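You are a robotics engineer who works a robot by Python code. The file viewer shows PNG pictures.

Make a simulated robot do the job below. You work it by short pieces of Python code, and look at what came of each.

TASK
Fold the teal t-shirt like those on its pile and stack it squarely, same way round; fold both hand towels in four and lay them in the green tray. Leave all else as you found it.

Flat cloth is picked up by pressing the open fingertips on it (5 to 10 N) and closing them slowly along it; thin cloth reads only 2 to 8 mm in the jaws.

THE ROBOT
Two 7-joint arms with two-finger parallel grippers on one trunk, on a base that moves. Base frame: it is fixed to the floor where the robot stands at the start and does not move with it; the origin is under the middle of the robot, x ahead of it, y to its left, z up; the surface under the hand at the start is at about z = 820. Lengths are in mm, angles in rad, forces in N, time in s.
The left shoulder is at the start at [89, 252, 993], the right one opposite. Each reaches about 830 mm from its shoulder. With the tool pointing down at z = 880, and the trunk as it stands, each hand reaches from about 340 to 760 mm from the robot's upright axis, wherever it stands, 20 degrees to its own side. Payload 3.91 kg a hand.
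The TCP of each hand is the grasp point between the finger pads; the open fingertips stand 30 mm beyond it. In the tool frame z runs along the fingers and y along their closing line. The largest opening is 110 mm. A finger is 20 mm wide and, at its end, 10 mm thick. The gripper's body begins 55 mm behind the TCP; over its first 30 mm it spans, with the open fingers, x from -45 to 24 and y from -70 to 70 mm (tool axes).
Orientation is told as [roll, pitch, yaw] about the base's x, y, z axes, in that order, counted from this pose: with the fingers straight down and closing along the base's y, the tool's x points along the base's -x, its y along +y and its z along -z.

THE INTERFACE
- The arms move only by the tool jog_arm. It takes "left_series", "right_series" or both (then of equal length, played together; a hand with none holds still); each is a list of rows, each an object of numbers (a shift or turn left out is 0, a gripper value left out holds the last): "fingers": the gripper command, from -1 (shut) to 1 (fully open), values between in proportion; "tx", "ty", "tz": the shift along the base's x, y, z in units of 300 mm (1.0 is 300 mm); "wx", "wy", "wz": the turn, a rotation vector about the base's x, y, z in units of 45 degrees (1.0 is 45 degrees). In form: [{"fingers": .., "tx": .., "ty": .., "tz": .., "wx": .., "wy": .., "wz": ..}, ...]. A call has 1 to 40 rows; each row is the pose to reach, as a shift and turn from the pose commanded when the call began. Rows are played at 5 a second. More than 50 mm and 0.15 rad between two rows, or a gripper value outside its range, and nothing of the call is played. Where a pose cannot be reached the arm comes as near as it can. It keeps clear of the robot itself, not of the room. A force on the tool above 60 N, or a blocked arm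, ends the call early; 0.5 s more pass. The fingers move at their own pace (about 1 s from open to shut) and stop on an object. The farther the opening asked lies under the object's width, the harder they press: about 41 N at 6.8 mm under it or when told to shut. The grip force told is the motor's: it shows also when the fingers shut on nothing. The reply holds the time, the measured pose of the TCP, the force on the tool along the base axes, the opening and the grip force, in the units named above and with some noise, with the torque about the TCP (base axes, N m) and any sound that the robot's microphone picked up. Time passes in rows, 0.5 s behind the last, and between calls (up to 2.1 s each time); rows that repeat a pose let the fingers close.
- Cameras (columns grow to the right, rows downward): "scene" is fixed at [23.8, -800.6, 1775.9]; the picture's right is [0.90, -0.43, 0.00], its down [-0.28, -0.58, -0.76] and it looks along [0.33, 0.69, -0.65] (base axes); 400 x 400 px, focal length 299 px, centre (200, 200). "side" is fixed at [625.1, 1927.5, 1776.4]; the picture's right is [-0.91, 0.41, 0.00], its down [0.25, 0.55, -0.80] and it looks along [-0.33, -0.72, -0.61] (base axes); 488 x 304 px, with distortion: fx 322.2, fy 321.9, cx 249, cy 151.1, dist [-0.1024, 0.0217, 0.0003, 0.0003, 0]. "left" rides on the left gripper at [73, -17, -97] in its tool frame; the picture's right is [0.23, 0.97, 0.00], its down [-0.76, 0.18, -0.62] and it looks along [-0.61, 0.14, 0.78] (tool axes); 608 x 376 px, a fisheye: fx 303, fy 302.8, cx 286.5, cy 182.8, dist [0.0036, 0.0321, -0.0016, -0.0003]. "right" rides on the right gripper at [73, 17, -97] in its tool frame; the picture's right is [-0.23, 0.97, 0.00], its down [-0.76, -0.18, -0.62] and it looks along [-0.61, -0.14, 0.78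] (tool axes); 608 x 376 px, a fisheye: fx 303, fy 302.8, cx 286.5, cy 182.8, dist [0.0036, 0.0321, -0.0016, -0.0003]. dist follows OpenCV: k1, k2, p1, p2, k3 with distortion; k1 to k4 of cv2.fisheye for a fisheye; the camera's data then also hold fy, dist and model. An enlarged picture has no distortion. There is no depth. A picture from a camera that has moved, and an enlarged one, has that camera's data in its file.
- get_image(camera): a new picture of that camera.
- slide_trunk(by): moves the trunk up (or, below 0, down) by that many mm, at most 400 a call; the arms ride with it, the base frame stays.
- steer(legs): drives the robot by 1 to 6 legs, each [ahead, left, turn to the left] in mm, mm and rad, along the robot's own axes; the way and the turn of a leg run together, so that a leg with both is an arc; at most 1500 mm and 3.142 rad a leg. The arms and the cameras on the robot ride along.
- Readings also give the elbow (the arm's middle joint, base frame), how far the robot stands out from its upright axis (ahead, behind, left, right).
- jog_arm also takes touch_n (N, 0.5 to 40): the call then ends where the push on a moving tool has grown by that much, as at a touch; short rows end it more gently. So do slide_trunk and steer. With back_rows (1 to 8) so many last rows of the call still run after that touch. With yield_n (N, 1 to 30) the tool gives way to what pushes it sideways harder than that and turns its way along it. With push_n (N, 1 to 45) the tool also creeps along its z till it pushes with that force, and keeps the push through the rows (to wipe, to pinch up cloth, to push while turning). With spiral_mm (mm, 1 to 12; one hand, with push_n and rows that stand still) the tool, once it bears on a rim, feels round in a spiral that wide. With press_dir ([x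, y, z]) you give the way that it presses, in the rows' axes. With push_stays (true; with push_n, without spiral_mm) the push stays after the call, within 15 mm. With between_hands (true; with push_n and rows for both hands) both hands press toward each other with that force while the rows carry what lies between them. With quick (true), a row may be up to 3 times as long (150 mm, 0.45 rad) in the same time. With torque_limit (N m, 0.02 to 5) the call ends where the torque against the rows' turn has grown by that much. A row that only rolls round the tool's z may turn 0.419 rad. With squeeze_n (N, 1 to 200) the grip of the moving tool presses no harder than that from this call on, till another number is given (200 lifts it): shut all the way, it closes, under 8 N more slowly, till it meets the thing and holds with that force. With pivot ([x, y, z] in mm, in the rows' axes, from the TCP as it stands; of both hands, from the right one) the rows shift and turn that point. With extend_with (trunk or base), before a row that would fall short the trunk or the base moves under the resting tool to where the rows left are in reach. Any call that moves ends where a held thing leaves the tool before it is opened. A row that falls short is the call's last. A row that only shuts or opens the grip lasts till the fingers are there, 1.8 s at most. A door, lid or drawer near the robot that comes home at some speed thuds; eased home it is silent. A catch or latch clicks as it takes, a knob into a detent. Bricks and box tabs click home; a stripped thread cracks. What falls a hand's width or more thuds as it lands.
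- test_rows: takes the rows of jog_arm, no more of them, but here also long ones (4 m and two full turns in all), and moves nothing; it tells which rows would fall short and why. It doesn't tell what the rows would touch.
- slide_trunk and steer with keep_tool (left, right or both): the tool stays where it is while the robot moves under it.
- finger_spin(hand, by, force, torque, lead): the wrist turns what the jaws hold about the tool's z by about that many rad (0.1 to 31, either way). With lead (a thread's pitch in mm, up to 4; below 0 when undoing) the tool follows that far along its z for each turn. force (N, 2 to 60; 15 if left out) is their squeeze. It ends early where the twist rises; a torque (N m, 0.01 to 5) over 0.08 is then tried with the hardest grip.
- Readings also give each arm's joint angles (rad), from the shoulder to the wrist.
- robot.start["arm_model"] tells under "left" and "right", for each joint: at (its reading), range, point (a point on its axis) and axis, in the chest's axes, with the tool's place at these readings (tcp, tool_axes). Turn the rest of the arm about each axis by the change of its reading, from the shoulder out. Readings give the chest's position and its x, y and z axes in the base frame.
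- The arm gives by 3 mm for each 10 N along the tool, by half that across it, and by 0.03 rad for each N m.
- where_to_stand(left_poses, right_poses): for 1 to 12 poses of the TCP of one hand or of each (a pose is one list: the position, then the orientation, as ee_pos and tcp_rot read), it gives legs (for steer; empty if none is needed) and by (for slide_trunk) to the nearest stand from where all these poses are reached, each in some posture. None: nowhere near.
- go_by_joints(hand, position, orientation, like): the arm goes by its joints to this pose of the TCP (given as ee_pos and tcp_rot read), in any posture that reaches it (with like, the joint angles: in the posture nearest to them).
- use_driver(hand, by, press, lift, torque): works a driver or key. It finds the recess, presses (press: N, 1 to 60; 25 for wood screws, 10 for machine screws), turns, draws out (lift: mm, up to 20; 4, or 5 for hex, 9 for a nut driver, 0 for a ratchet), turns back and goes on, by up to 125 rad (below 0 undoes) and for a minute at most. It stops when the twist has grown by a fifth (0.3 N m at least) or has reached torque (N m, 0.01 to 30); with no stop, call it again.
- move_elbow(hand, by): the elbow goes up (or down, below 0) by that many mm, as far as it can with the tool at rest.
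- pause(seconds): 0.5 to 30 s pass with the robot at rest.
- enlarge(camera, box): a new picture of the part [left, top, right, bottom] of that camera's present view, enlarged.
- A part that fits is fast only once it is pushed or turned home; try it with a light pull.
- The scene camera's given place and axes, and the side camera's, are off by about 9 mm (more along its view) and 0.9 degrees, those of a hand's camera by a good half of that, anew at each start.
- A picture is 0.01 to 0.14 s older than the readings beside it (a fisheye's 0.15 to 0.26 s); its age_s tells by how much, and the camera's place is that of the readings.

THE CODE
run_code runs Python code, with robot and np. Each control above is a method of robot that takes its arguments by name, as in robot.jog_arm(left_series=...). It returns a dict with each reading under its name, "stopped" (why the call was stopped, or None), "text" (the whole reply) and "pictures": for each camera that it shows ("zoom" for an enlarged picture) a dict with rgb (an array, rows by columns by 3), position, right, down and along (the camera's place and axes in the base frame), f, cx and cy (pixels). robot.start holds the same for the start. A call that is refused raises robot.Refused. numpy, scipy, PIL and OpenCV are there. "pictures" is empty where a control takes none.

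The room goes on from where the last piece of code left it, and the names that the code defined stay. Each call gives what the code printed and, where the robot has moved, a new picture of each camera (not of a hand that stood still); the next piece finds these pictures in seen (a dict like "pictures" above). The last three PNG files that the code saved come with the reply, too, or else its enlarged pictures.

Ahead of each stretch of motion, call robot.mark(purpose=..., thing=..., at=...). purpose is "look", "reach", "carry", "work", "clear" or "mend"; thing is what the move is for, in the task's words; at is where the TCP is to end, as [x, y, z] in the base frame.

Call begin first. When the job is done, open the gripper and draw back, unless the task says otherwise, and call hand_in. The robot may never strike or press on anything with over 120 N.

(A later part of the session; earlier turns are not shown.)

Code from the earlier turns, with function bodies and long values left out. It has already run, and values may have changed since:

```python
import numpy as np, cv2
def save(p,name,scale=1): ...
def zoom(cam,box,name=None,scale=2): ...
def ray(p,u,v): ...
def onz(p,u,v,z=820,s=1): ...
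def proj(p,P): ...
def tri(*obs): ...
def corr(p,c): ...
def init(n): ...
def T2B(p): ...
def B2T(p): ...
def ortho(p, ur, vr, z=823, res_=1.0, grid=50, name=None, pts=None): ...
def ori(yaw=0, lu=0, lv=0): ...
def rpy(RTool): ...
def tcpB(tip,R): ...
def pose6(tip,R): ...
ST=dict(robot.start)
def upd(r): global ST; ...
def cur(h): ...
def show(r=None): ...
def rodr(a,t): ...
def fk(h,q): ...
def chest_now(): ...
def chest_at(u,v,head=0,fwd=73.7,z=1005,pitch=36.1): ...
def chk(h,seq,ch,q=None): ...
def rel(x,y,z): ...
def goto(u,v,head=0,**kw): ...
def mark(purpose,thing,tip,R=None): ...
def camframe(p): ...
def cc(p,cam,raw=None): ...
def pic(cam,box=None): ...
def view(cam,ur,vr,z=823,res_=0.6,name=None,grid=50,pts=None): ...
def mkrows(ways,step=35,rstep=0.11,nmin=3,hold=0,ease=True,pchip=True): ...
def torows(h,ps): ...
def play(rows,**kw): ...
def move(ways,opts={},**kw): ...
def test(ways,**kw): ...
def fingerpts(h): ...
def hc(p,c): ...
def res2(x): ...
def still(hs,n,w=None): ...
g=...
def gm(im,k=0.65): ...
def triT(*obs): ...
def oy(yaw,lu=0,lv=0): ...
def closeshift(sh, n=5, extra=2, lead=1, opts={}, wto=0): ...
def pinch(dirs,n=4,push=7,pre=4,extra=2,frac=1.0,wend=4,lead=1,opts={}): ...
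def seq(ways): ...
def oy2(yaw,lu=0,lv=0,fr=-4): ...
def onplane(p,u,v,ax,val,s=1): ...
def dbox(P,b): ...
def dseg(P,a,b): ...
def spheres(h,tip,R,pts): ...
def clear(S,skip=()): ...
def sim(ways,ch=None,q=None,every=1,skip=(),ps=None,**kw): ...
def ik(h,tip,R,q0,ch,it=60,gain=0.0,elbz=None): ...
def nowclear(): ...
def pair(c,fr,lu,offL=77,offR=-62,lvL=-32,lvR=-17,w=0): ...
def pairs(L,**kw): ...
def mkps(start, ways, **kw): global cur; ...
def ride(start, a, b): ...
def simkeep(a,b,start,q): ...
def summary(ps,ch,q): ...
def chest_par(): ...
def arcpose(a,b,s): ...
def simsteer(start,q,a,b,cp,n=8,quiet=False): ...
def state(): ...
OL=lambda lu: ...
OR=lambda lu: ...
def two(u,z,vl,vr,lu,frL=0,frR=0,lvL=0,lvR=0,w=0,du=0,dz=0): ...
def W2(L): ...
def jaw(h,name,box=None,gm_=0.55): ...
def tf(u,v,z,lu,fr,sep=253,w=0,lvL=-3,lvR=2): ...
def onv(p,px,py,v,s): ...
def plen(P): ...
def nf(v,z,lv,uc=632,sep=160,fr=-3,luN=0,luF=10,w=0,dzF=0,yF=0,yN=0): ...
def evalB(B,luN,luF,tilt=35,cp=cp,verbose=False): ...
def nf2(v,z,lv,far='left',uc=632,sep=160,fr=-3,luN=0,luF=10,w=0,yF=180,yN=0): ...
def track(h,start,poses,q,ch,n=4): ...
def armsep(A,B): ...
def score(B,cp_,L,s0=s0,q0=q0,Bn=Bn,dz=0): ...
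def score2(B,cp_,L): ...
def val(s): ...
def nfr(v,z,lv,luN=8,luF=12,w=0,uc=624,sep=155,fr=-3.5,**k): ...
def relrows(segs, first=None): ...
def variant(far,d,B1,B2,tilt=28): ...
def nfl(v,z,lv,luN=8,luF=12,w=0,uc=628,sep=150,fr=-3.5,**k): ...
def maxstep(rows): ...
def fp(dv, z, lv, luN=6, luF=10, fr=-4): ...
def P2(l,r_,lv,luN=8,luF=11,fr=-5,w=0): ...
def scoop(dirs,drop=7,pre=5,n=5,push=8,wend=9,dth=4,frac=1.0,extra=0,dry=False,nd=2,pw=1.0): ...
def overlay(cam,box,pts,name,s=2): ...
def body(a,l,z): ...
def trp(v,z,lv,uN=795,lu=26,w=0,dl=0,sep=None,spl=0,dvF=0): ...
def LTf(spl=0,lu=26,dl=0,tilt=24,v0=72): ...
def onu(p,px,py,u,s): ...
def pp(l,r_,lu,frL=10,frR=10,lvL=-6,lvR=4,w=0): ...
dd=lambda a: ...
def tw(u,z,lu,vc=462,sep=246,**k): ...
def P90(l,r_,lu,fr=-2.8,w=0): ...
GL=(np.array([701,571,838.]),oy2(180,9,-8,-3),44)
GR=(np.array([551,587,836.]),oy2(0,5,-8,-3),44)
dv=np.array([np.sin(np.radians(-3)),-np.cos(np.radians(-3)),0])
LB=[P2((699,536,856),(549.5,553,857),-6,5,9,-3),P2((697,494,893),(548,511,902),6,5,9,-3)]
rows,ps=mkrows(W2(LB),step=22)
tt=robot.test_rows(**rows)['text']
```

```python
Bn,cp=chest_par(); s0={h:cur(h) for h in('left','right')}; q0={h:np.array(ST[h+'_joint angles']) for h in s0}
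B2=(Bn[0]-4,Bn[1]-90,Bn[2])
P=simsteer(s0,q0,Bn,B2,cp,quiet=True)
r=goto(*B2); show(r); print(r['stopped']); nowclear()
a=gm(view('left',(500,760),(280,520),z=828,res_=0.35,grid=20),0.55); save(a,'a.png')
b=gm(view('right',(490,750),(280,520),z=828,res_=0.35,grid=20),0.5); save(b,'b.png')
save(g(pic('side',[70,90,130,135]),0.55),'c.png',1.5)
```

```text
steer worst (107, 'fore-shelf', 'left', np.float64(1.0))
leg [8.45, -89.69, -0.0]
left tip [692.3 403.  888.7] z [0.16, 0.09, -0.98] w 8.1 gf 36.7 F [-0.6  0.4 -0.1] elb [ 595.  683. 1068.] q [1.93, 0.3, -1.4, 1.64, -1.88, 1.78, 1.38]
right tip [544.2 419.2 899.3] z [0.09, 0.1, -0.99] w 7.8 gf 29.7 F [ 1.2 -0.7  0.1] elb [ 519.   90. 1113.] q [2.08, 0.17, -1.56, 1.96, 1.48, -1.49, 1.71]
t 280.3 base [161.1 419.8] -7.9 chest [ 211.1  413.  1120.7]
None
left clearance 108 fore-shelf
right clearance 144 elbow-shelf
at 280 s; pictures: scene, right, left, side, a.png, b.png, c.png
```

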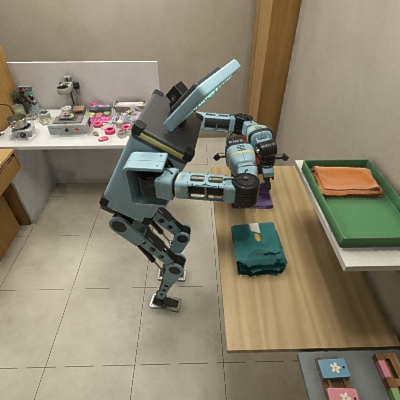

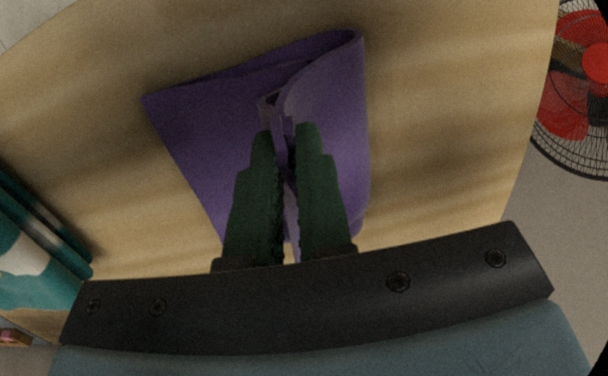

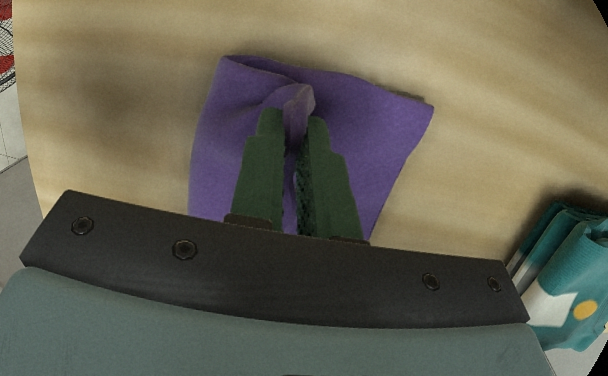

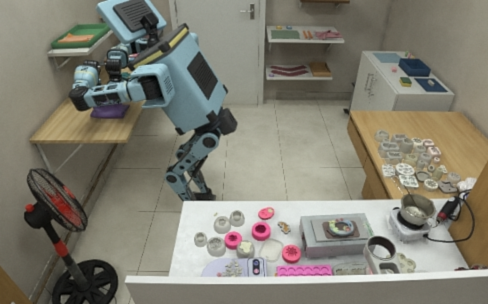

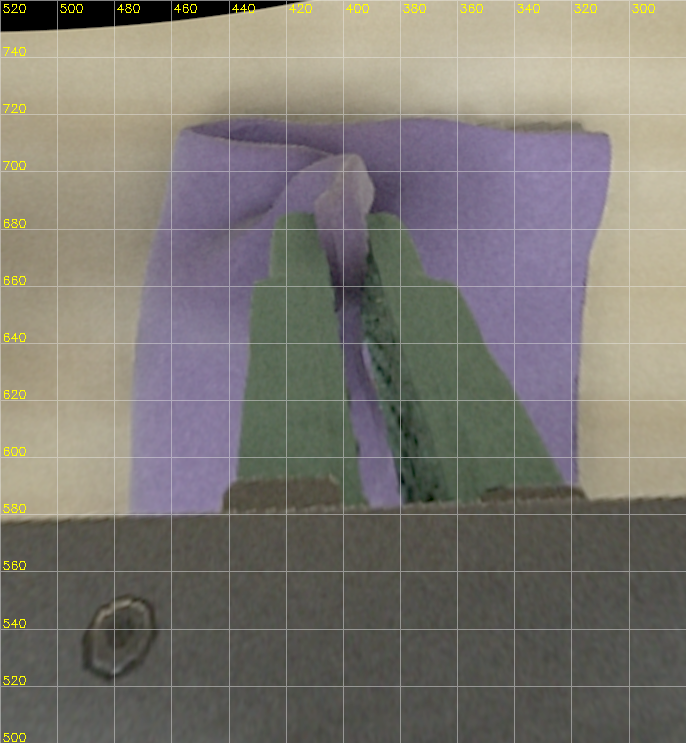

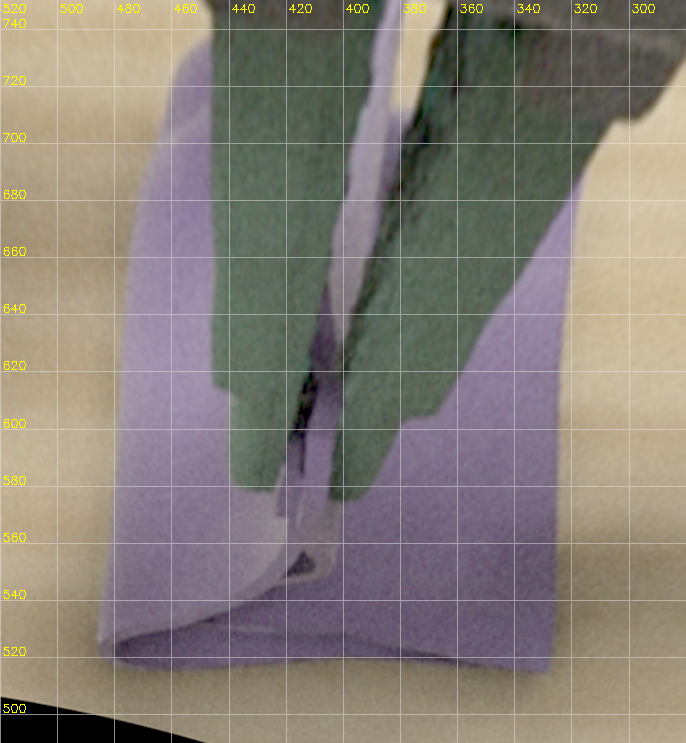

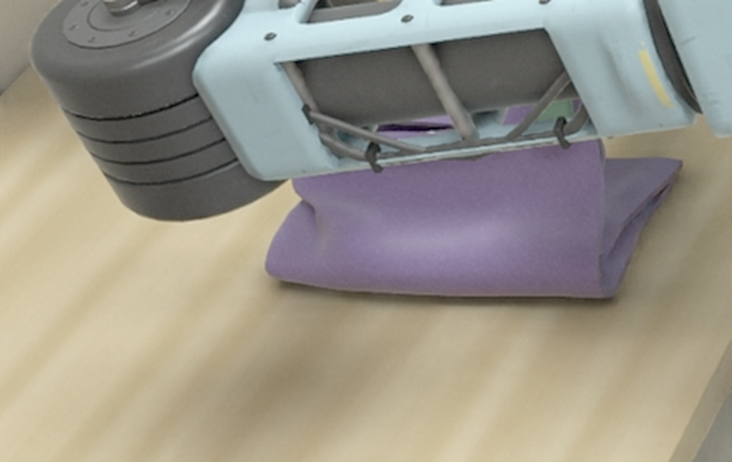

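```python
LB=[P2((691,371,884),(541.5,387,890),22,7,10,-4),P2((689,344,851),(539.5,359,847),35,9,12,-4)]
rows,ps=mkrows(W2(LB),step=18,rstep=0.1)
tt=robot.test_rows(**rows)['text']; print(tt); summary(ps,chest_now(),{h:np.array(ST[h+'_joint angles']) for h in ps})
if 'every row' in tt:
    r=play(rows)
    pl_=pic('left'); pr_=pic('right'); ps_=pic('side',[88,94,132,122])
    save(g(pl_,0.55),'a.png',1.3); save(g(pr_,0.5),'b.png',1.3); save(g(ps_,0.55),'c.png',2)
```

```text
every row is in reach
   worst (50, 'fore-shelf', 'left', 3) err 0 arms 8 {'left': [2.01, -0.21, -1.77, 1.09, -1.88, 1.92, 1.28], 'right': [1.76, 0.69, -1.54, 2.27, 1.13, -0.98, 1.59]}
left tip [688.8 345.  851.3] z [0.25, 0.55, -0.8] w 5.9 gf 26.7 F [-0.7  0.3  0.1] elb [ 564.  512. 1114.] q [2.12, -0.23, -1.93, 1.09, -1.7, 1.81, 1.3]
right tip [540.  358.6 847.6] z [0.2, 0.56, -0.81] w 7.8 gf 29.4 F [ 1.3 -0.5  0.3] elb [ 425.  -64. 1026.] q [1.75, 0.7, -1.54, 2.27, 1.13, -0.98, 1.59]
t 282.4 base [161.1 419.6] -7.9 chest [ 211.3  413.2 1121.2]
>> left joints allow a turn about the tool's z of: [4.189, -1.745]
>> right joints allow a turn about the tool's z of: [1.92, -3.665]
at 282 s; pictures: scene, right, left, side, a.png, b.png, c.png
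```

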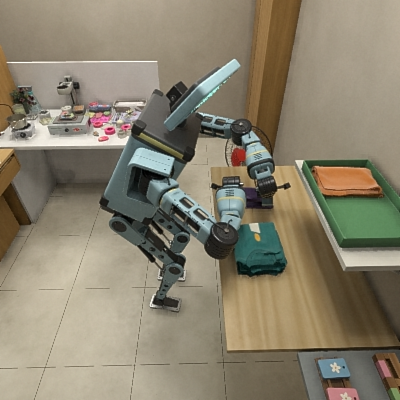

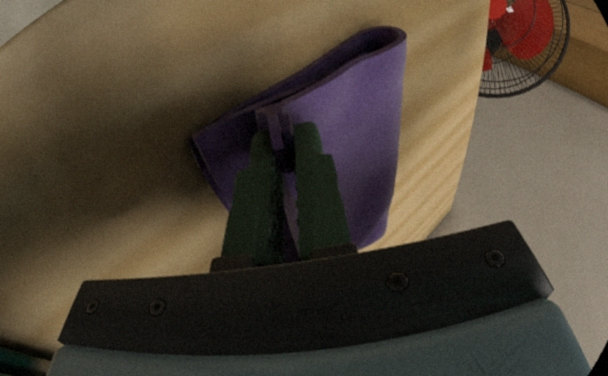

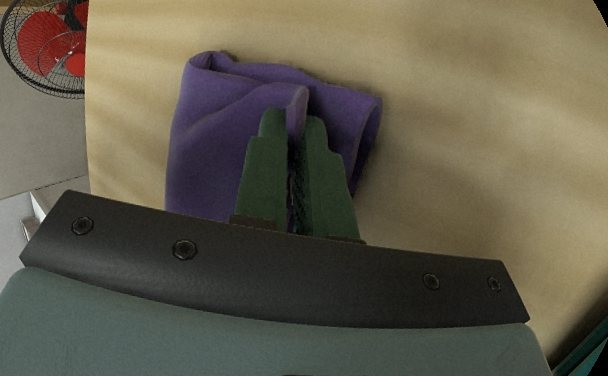

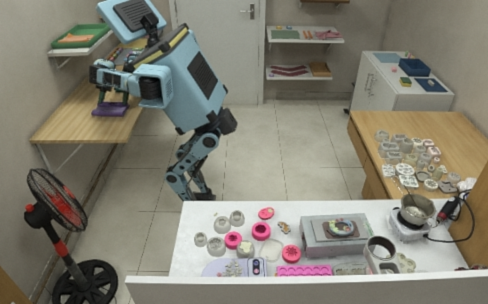

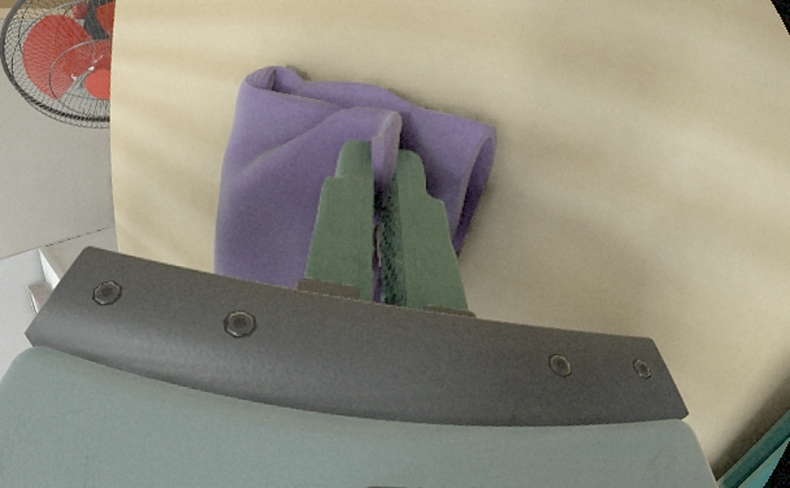

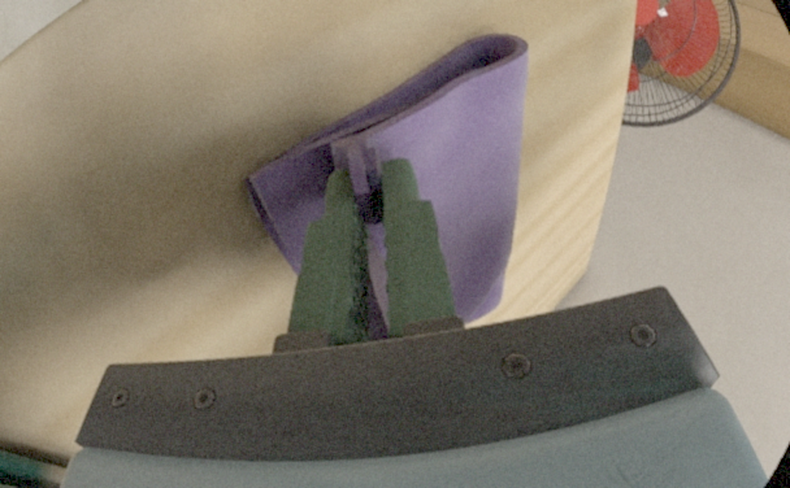

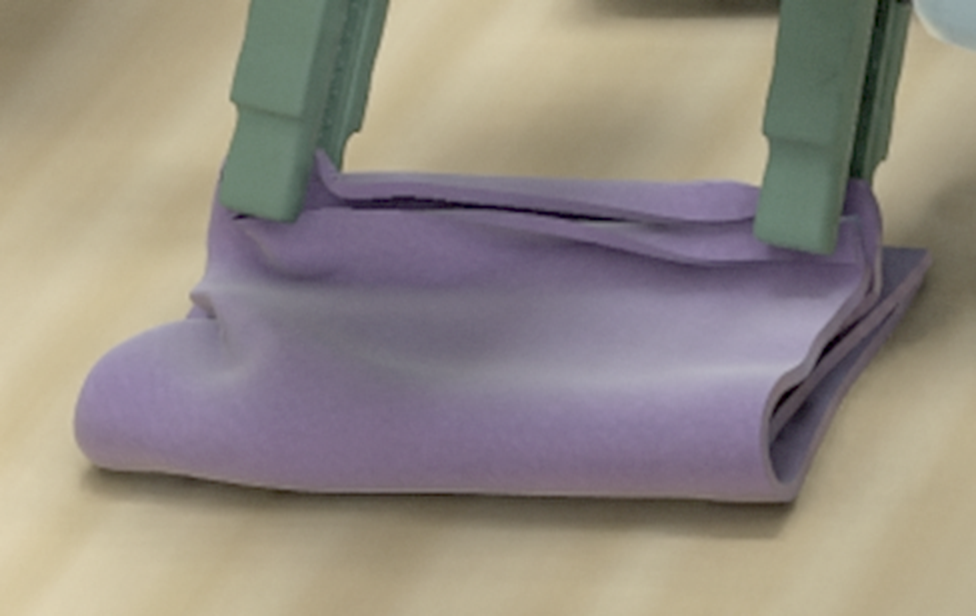

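```python
def sh(l,r_,lv,a,b,w): return P2((l[0]+1,l[1]-3,l[2]-1),(r_[0]-3,r_[1]-13,r_[2]-1),lv,a,b,-4,w)
Ls=[sh((688,348,855),(542.5,372,851),35,9,12,17),sh((688,345,860),(542.5,369,856),35,9,12,30),sh((688,336,863),(542.5,360,859),34,9,12,34),
    sh((688,322,868),(542,346,864),32,9,12,38),sh((688,311,878),(542,335,874),29,8,11,44),sh((688,311,891),(542,336,888),24,7,10,50),sh((688,318,901),(543,343,899),19,6,9,56),sh((688,324,905),(544,350,904),15,6,8,58)]
rows=seq(W2(Ls)); print(maxstep(rows)); tt=robot.test_rows(**rows)['text']; print(tt); summary(W2(Ls),chest_now(),{h:np.array(ST[h+'_joint angles']) for h in ps})
if 'every row' in tt:
    mark('clear','purple hand towel',Ls[-1][1][0],Ls[-1][1][1])
    r=play(rows); nowclear()
    save(g(pic('side',[88,94,132,122]),0.55),'c.png',2)
    a=gm(view('left',(490,760),(260,500),z=832,res_=0.35,grid=20),0.55); save(a,'a.png')
    b=gm(view('right',(490,760),(260,500),z=832,res_=0.35,grid=20),0.5); save(b,'b.png')
```

```text
(np.float64(15.6), 0.089)
every row is in reach
   worst (28, 'fore-shelf', 'left', 7) err 0 arms 12 {'left': [2.19, -0.06, -1.72, 1.25, -1.61, 1.68, 1.34], 'right': [2.03, 0.53, -1.52, 2.21, 1.44, -1.36, 1.62]}
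left tip [689.3 320.6 904. ] z [0.16, 0.25, -0.96] w 58.6 gf 0.0 F [ 0.6 -0.3 -0.5] elb [ 584.  567. 1123.] q [2.12, -0.05, -1.62, 1.25, -1.71, 1.76, 1.34]
right tip [540.4 337.7 902.9] z [0.12, 0.25, -0.96] w 58.6 gf 0.2 F [-0.2 -0.4  0. ] elb [ 472.  -23. 1101.] q [2.04, 0.53, -1.52, 2.21, 1.45, -1.36, 1.63]
t 285.0 base [161.1 419.6] -7.9 chest [ 211.3  413.6 1120.5]
>> left joints allow a turn about the tool's z of: [4.189, -1.745]
>> right joints allow a turn about the tool's z of: [1.396, -4.538]
left clearance 29 fore-shelf
right clearance 122 body-pile
at 285 s; pictures: scene, right, left, side, c.png, a.png, b.png
```

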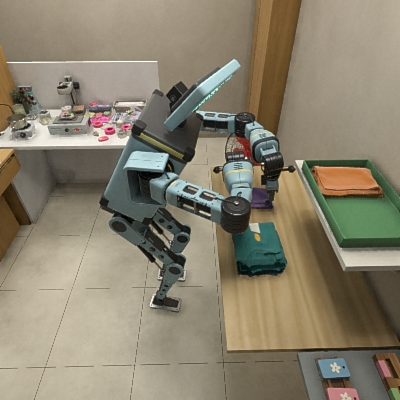

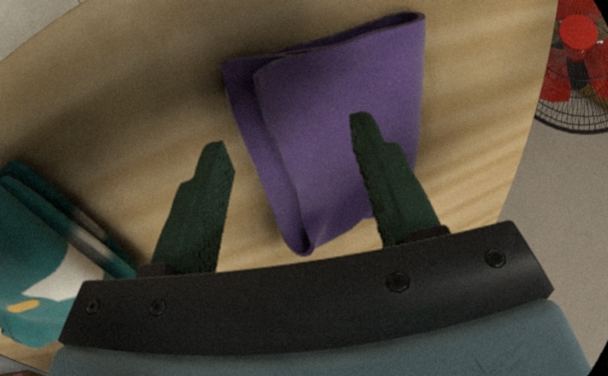

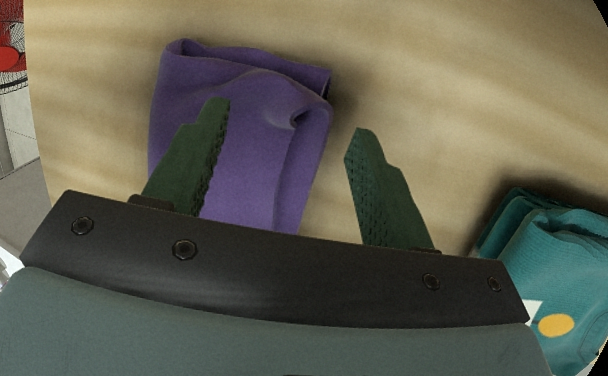

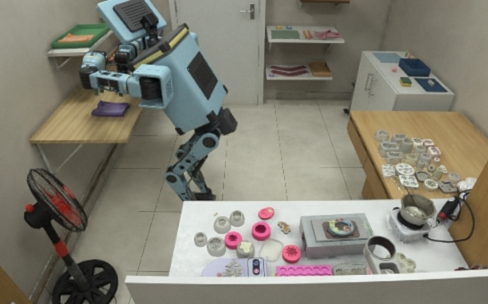

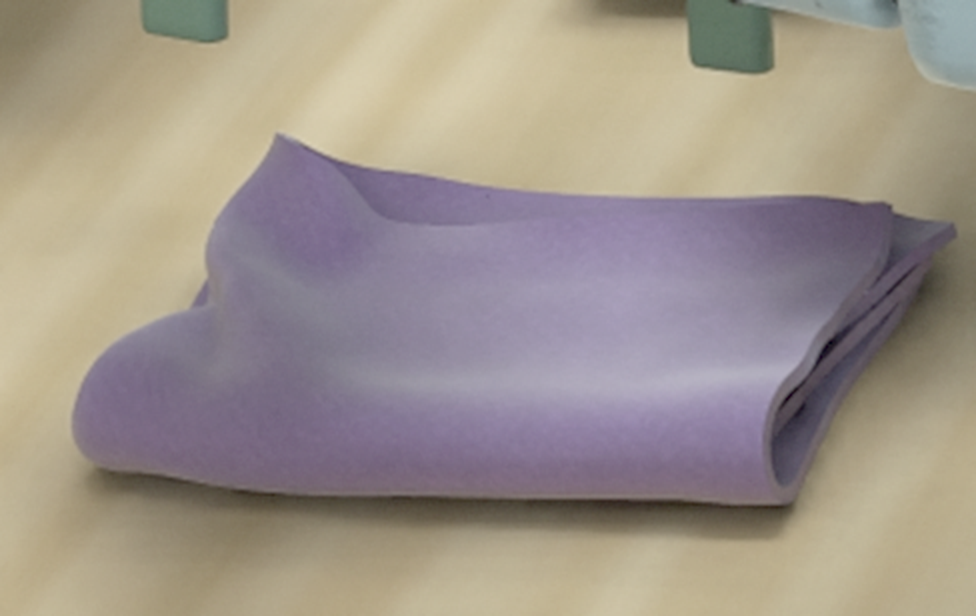

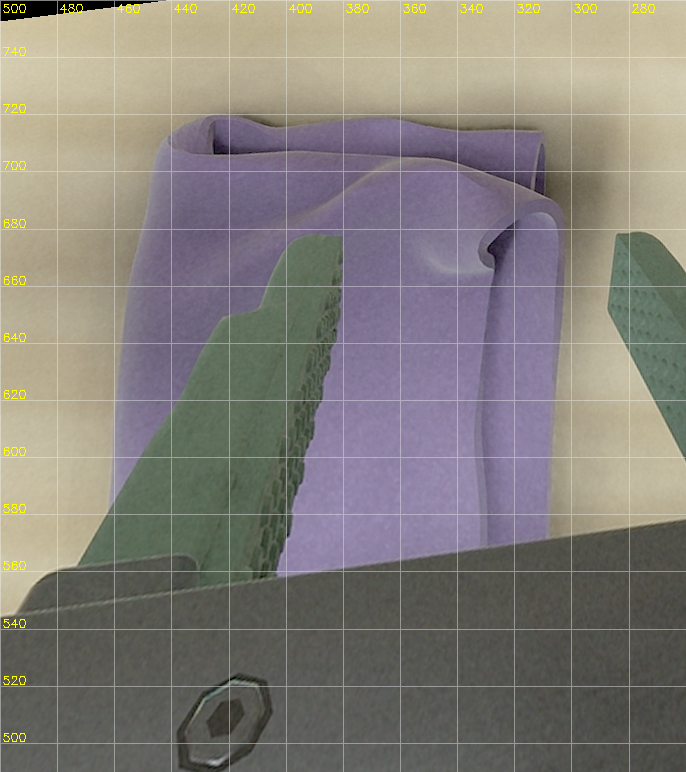

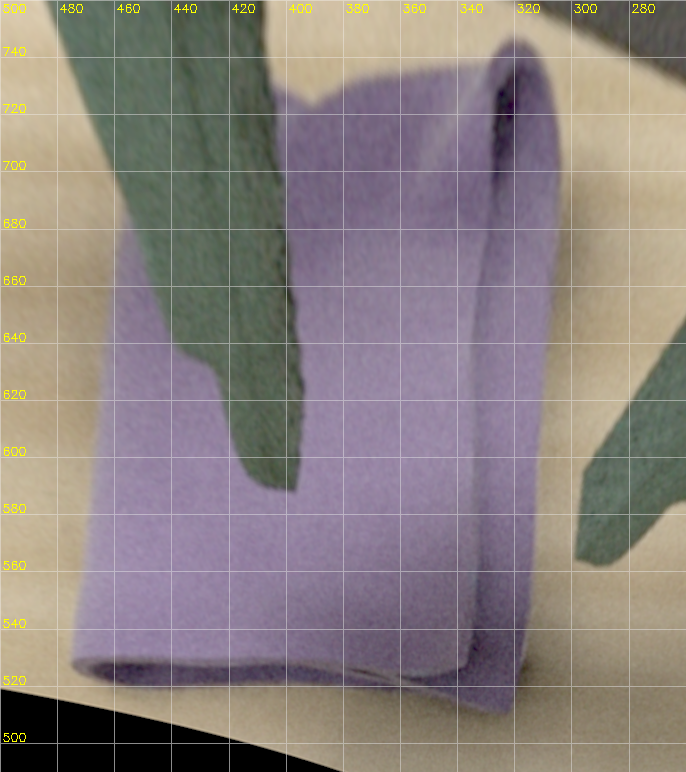

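```python
G=P2((685,331.5,846),(541.5,343.5,843),10,9,10,fr=-4,w=68)
rows,ps=mkrows(W2([G]),step=22)
tt=robot.test_rows(**rows)['text']; print(tt); summary(ps,chest_now(),{h:np.array(ST[h+'_joint angles']) for h in ps})
G2=P2((687,358,830),(543.5,370,828),21,9,10,fr=-4,w=10)
t2=robot.test_rows(**seq(W2([G,G2])))['text']; print(t2)
if 'every row' in tt and 'every row' in t2:
    mark('reach','purple hand towel',G2[1][0],G2[1][1])
    r=play(rows)
    save(g(pic('right',[160,20,420,240]),0.5),'b.png',1.2); save(g(pic('left',[160,20,420,240]),0.55),'c.png',1.2)
```

```text
every row is in reach
   worst (30, 'fore-shelf', 'left', 0) err 0 arms 23 {'left': [2.02, 0.04, -1.66, 1.4, -1.8, 1.62, 1.42], 'right': [1.97, 0.45, -1.65, 2.19, 1.24, -1.37, 1.71]}
every row is in reach
left tip [684.9 330.9 846.2] z [0.18, 0.16, -0.97] w 67.6 gf 0.0 F [ 0.2  0.1 -0.1] elb [ 592.  597. 1091.] q [2.02, 0.04, -1.66, 1.39, -1.8, 1.62, 1.41]
right tip [541.3 343.6 842.1] z [0.17, 0.16, -0.97] w 67.3 gf 0.1 F [ 0.5 -0.2  0. ] elb [ 484.    0. 1073.] q [1.96, 0.45, -1.64, 2.19, 1.23, -1.38, 1.7]
t 286.5 base [161.1 419.5] -7.9 chest [ 211.3  413.3 1120.5]
>> left joints allow a turn about the tool's z of: [4.363, -1.571]
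>> right joints allow a turn about the tool's z of: [1.571, -4.887]
at 286 s; pictures: scene, right, left, side, b.png, c.png
```

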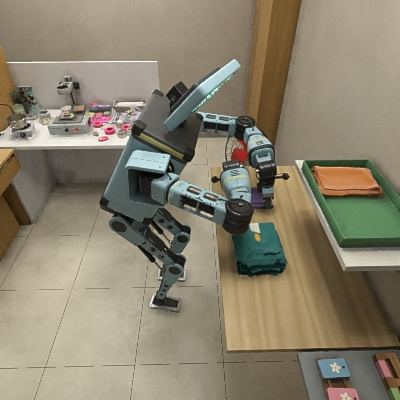

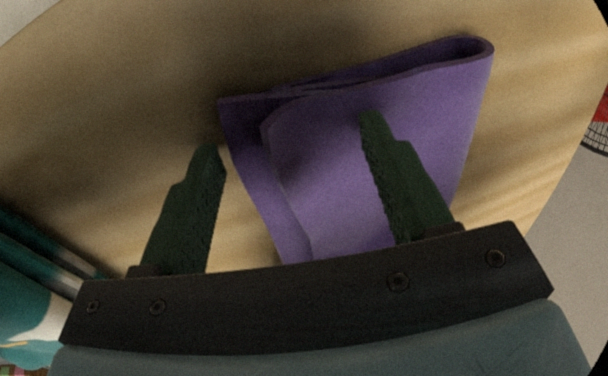

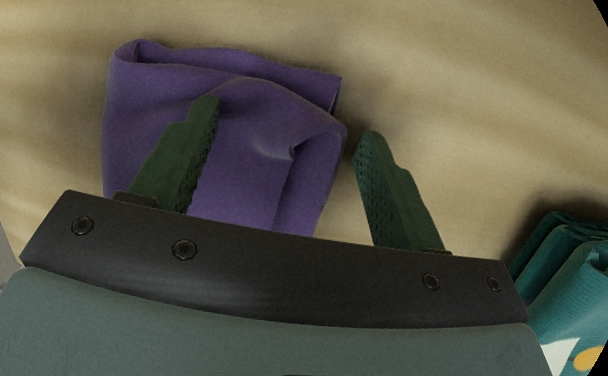

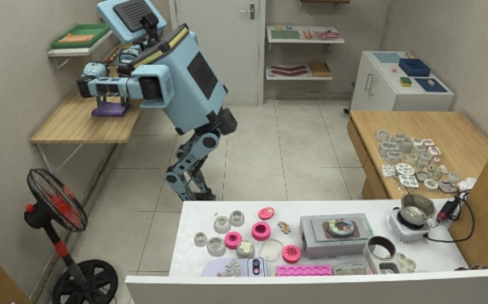

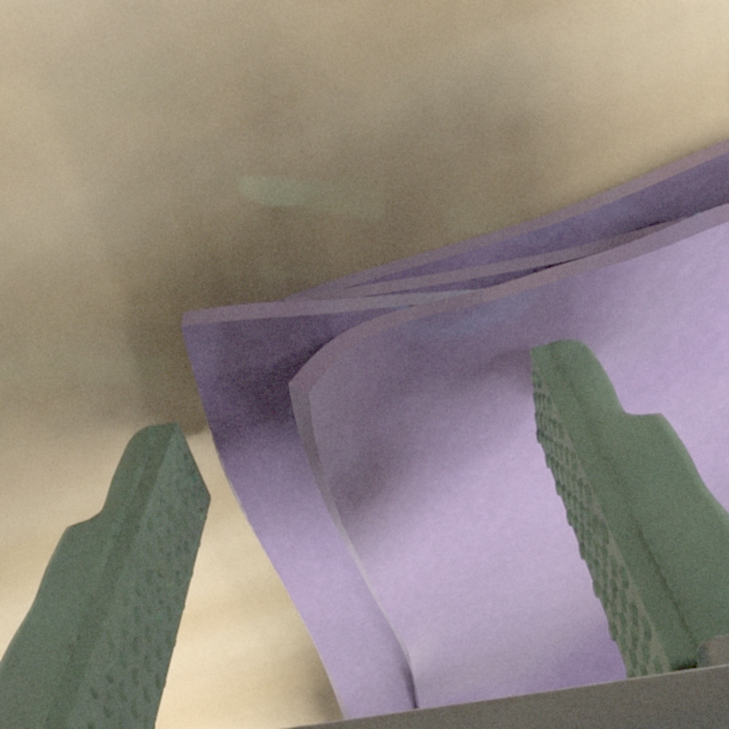

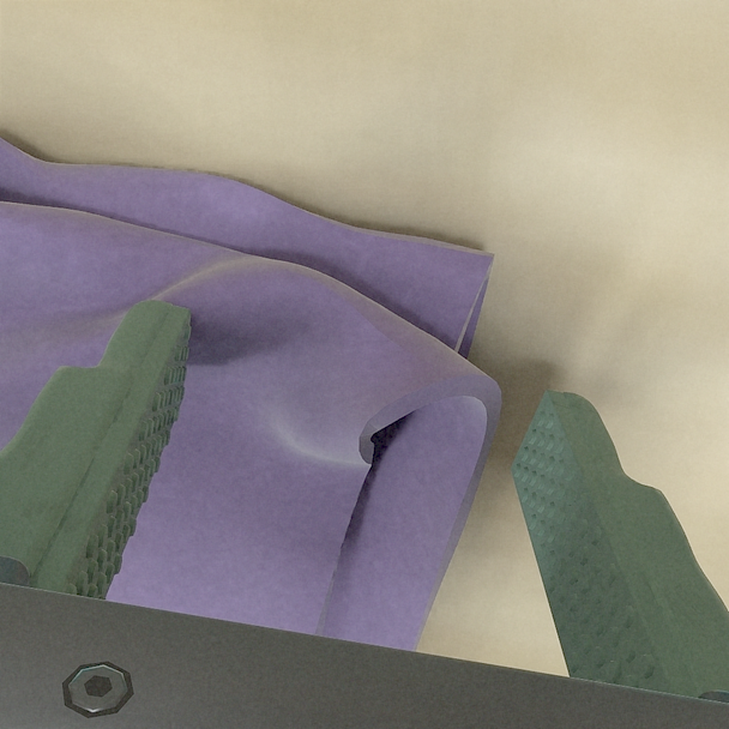

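```python
dv=np.array([np.sin(np.radians(4)),np.cos(np.radians(4)),0])
r=scoop({'left':dv,'right':dv},drop=14,pre=6,n=8,wend=12,dth=11,nd=3,pw=1.5,push=9)
save(g(pic('side',[88,94,132,122]),0.55),'a.png',2); save(g(pic('right',[180,20,400,240]),0.5),'b.png',1.2); save(g(pic('left',[180,20,400,240]),0.55),'c.png',1.2)
```

```text
left tip [686.1 356.8 830.8] z [0.2, 0.34, -0.92] w 11.8 gf 40.8 F [-1.5 -2.8  9.8] elb [ 588.  582. 1087.] q [2.02, -0.01, -1.74, 1.33, -1.82, 1.72, 1.39]
right tip [543.3 370.5 827. ] z [0.19, 0.34, -0.92] w 12.4 gf 40.1 F [ 0.5 -3.2  7.1] elb [ 471.  -11. 1040.] q [1.85, 0.49, -1.62, 2.19, 1.12, -1.22, 1.69]
t 290.0 base [161.1 419.6] -7.9 chest [ 210.3  412.8 1120.4]
>> left joints allow a turn about the tool's z of: [4.363, -1.745]
>> right joints allow a turn about the tool's z of: [1.92, -5.76]
at 290 s; pictures: scene, right, left, side, a.png, b.png, c.png
```

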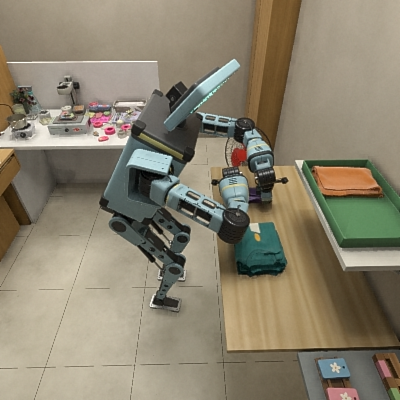

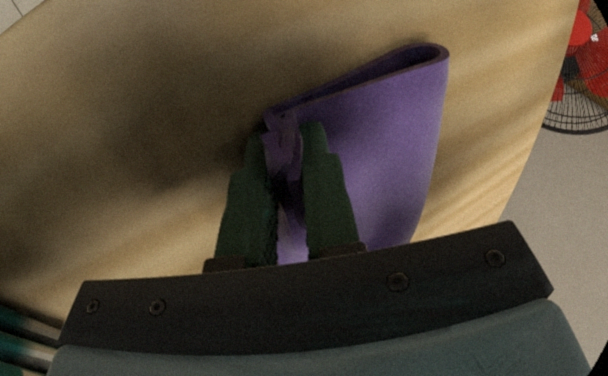

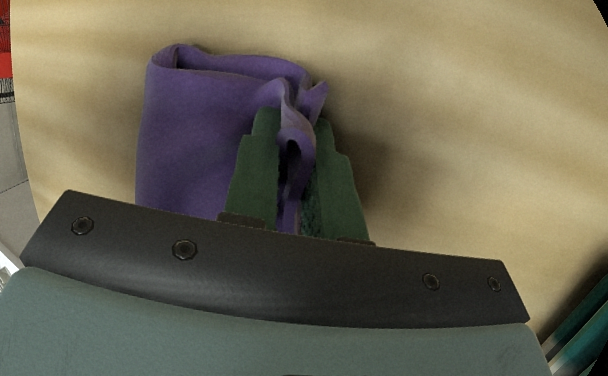

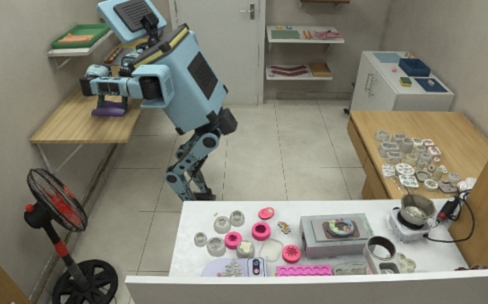

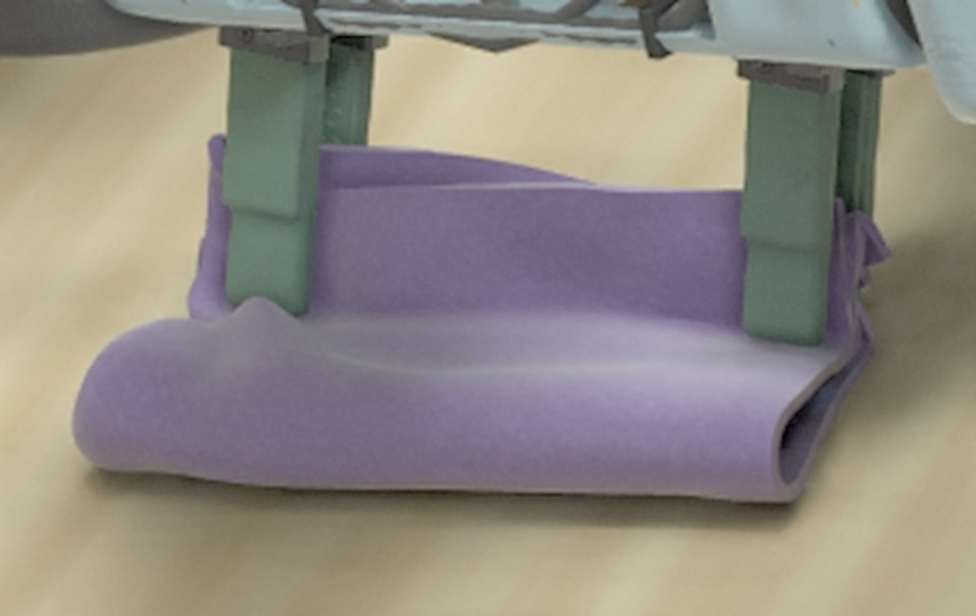

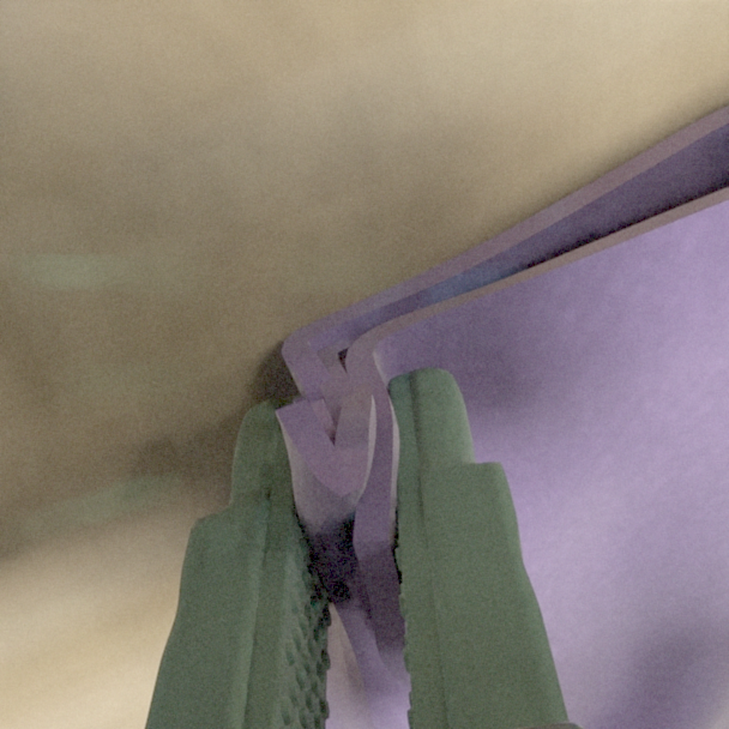

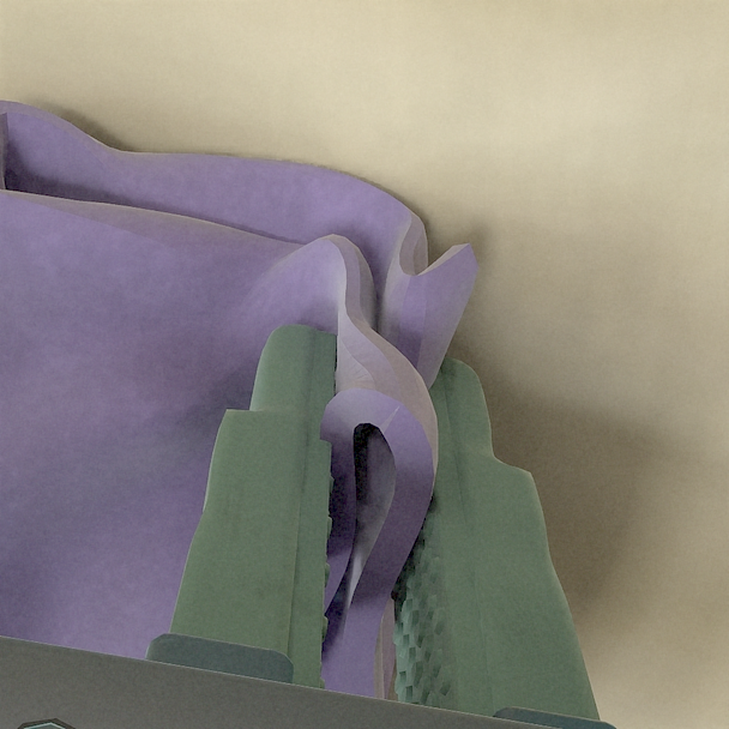

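```python
LB=[P2((688,374,870),(545.7,388,868),14,10,11,fr=-4.5),P2((706,392,950),(564.5,410,948),3,13,14,fr=-6)]
rows,ps=mkrows(W2(LB),step=24)
tt=robot.test_rows(**rows)['text']; print(tt); summary(ps,chest_now(),{h:np.array(ST[h+'_joint angles']) for h in ps})
if 'every row' in tt:
    mark('carry','purple hand towel',LB[-1][1][0],LB[-1][1][1])
    r=play(rows)
    save(g(pic('side',[80,85,132,122]),0.55),'a.png',2); save(g(pic('right',[180,0,400,220]),0.5),'b.png',1.2); save(g(pic('scene',[225,160,295,220]),0.55),'c.png',2)
```

```text
every row is in reach
   worst (73, 'fore-shelf', 'left', 1) err 0 arms 22 {'left': [2.16, 0.32, -1.52, 1.65, -1.74, 1.64, 1.35], 'right': [2.17, 0.15, -1.49, 1.96, 1.46, -1.62, 1.78]}
left tip [706.8 394.2 945.5] z [0.24, 0.03, -0.97] w 11.2 gf 39.1 F [-0.4  0.4 -0.5] elb [ 596.  690. 1136.] q [2.15, 0.32, -1.52, 1.66, -1.74, 1.64, 1.35]
right tip [564.7 411.2 945. ] z [0.23, 0.03, -0.97] w 11.5 gf 37.9 F [ 0.8 -0.6 -0.7] elb [ 520.   96. 1140.] q [2.16, 0.14, -1.49, 1.96, 1.45, -1.62, 1.78]
t 292.5 base [161.1 419.6] -7.9 chest [ 211.5  413.2 1119.9]
>> left joints allow a turn about the tool's z of: [4.363, -1.745]
>> right joints allow a turn about the tool's z of: [1.222, -4.712]
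at 294 s; pictures: scene, right, left, side, a.png, b.png, c.png
```

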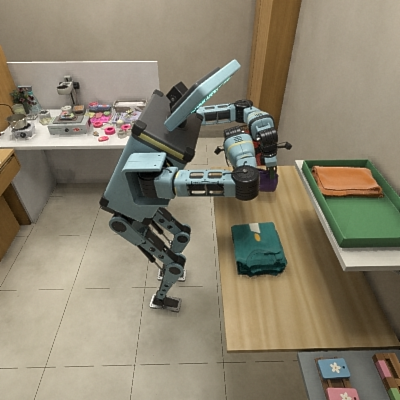

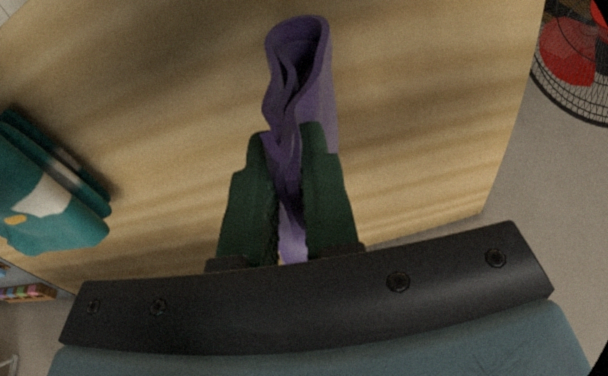

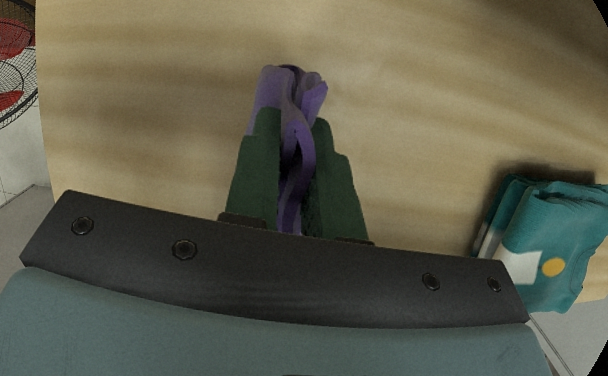

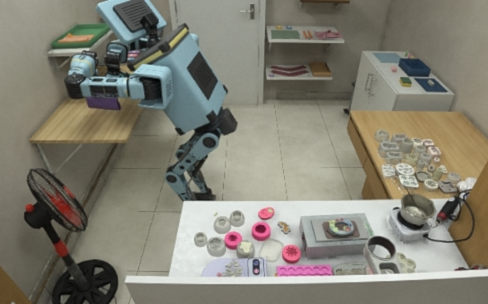

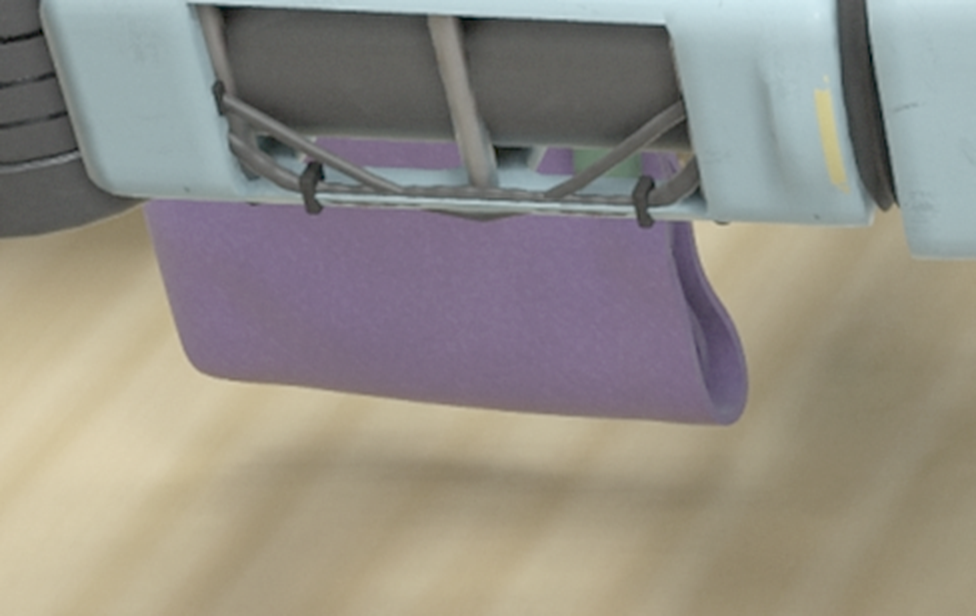

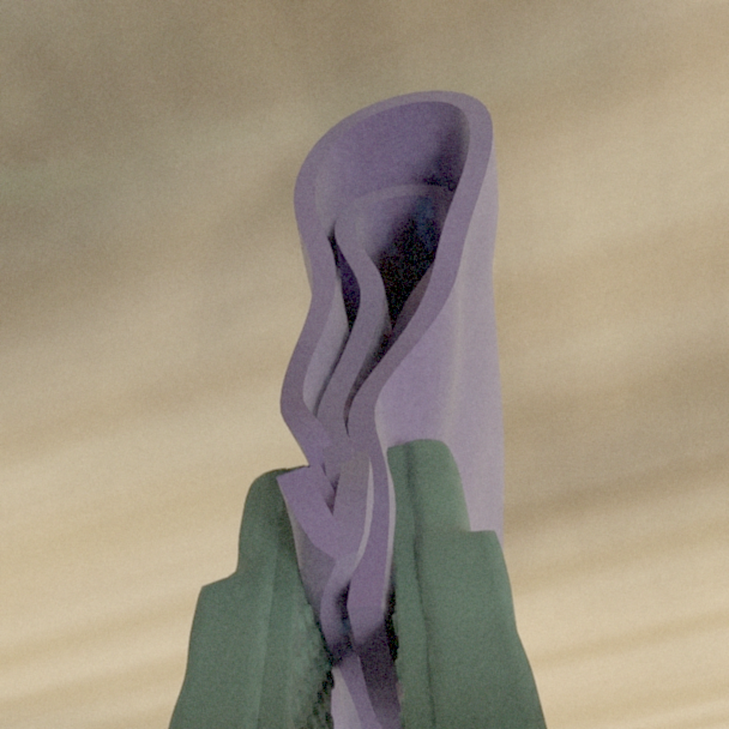

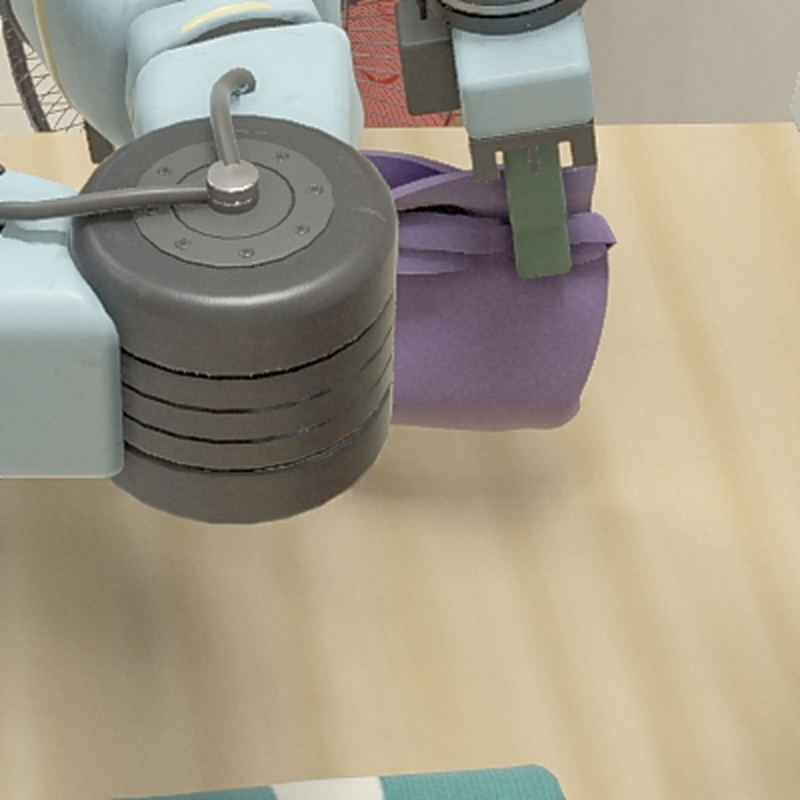

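```python
t,R,_=cur('right'); mark('carry','purple hand towel',t+[0,0,130],R)
r=upd(robot.slide_trunk(by=130)); show(r); print(r['stopped']); print(chest_par()); nowclear()
SEP=np.linalg.norm(cur('left')[0]-cur('right')[0]); print(SEP)
Bn,cp=chest_par(); s0={h:cur(h) for h in('left','right')}; q0={h:np.array(ST[h+'_joint angles']) for h in s0}
Bt=(330,-36,-12.5)
k=dict(spl=8,lu=27,dl=4,uN=786,sep=SEP-4)
top=trp(-8,1315,0,**dict(k,uN=768))
LT=[trp(-12,1268,0,**k),trp(-20,1232,5,**k),trp(-50,1193,15,**k),trp(-88,1168,25,**k),trp(-135,1200,18,w=52,**k),trp(-140,1240,9,w=50,**k)]
print(robot.test_rows(**seq(relrows([(Bt,p) for p in [top]+LT])))['text']); print(score2(Bt,cp,LT))
W=relrows([(Bt,top)]); print({h:W[h][0][0].round() for h in W})
rows,ps=mkrows(W,step=35)
print(robot.test_rows(**rows)['text']); q=summary(ps,chest_now(),q0)
P=simsteer({h:W[h][0] for h in W},q,Bn,Bt,cp)
a=view('scene',(700,1000),(-240,230),z=1150,res_=0.5,name='a.png',grid=20)
```

```text
left tip [ 707.9  394.3 1073.6] z [0.24, 0.03, -0.97] w 11.2 gf 39.3 F [-0.1  0.2  0.3] elb [ 540.  673. 1262.] q [1.75, 0.24, -1.49, 1.4, -1.81, 1.62, 1.16]
right tip [ 565.6  410.6 1072.8] z [0.23, 0.03, -0.97] w 11.8 gf 37.3 F [ 1.4 -0.6 -0.1] elb [ 462.  109. 1210.] q [1.58, 0.13, -1.31, 1.79, 1.24, -1.77, 1.55]
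t 296.6 base [161.2 419.5] -7.9 chest [ 152.4  421.5 1256. ]
None
((np.float64(161.2209407522175), np.float64(419.54142615833536), np.float64(-8.049665322320388)), {'fwd': np.float64(-8.994251198693277), 'z': np.float64(1256.0), 'pitch': np.float64(9.237725460728715)})
left clearance 94 body-shelf
right clearance 187 body-shelf
143.22164072249274
every row is in reach
(-18, 23, 'body-tray', 1.81, -0.1, 1.1)
{'left': array([ 735.,  492., 1315.]), 'right': array([ 596.,  481., 1315.])}
every row is in reach
   worst (99, 'body-shelf', 'left', 0) err 0 arms -15 {'left': [2.07, 0.5, -1.29, 1.51, -1.78, 1.73, 1.23], 'right': [2.03, -0.12, -1.09, 1.39, 1.34, -1.87, 1.26]}
steer [184. 363.  -9.] | l [ 758.  430. 1315.] clr 206 cam-wall | r [ 619.  421. 1315.] clr 255 elbow-tray
steer [207. 307.  -9.] | l [ 781.  368. 1315.] clr 182 cam-wall | r [ 642.  360. 1315.] clr 238 elbow-tray
steer [229. 250. -10.] | l [ 804.  306. 1315.] clr 159 cam-wall | r [ 665.  299. 1315.] clr 223 elbow-tray
steer [250. 193. -10.] | l [ 826.  244. 1315.] clr 137 cam-wall | r [ 687.  238. 1315.] clr 208 elbow-tray
steer [271. 136. -11.] | l [ 847.  181. 1315.] clr 115 cam-wall | r [ 708.  177. 1315.] clr 195 elbow-tray
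steer [291.  79. -11.] | l [ 868.  118. 1315.] clr 94 cam-wall | r [ 729.  116. 1315.] clr 182 elbow-tray
steer [311.  22. -12.] | l [ 888.   55. 1315.] clr 74 cam-wall | r [ 749.   54. 1315.] clr 173 elbow-tray
steer [330. -36. -12.] | l [ 907.   -8. 1315.] clr 54 cam-wall | r [ 768.   -8. 1315.] clr 177 elbow-tray
   steer worst (54, 'cam-wall', 'left', np.float64(1.0))
at 297 s; pictures: scene, right, left, side, a.png
```

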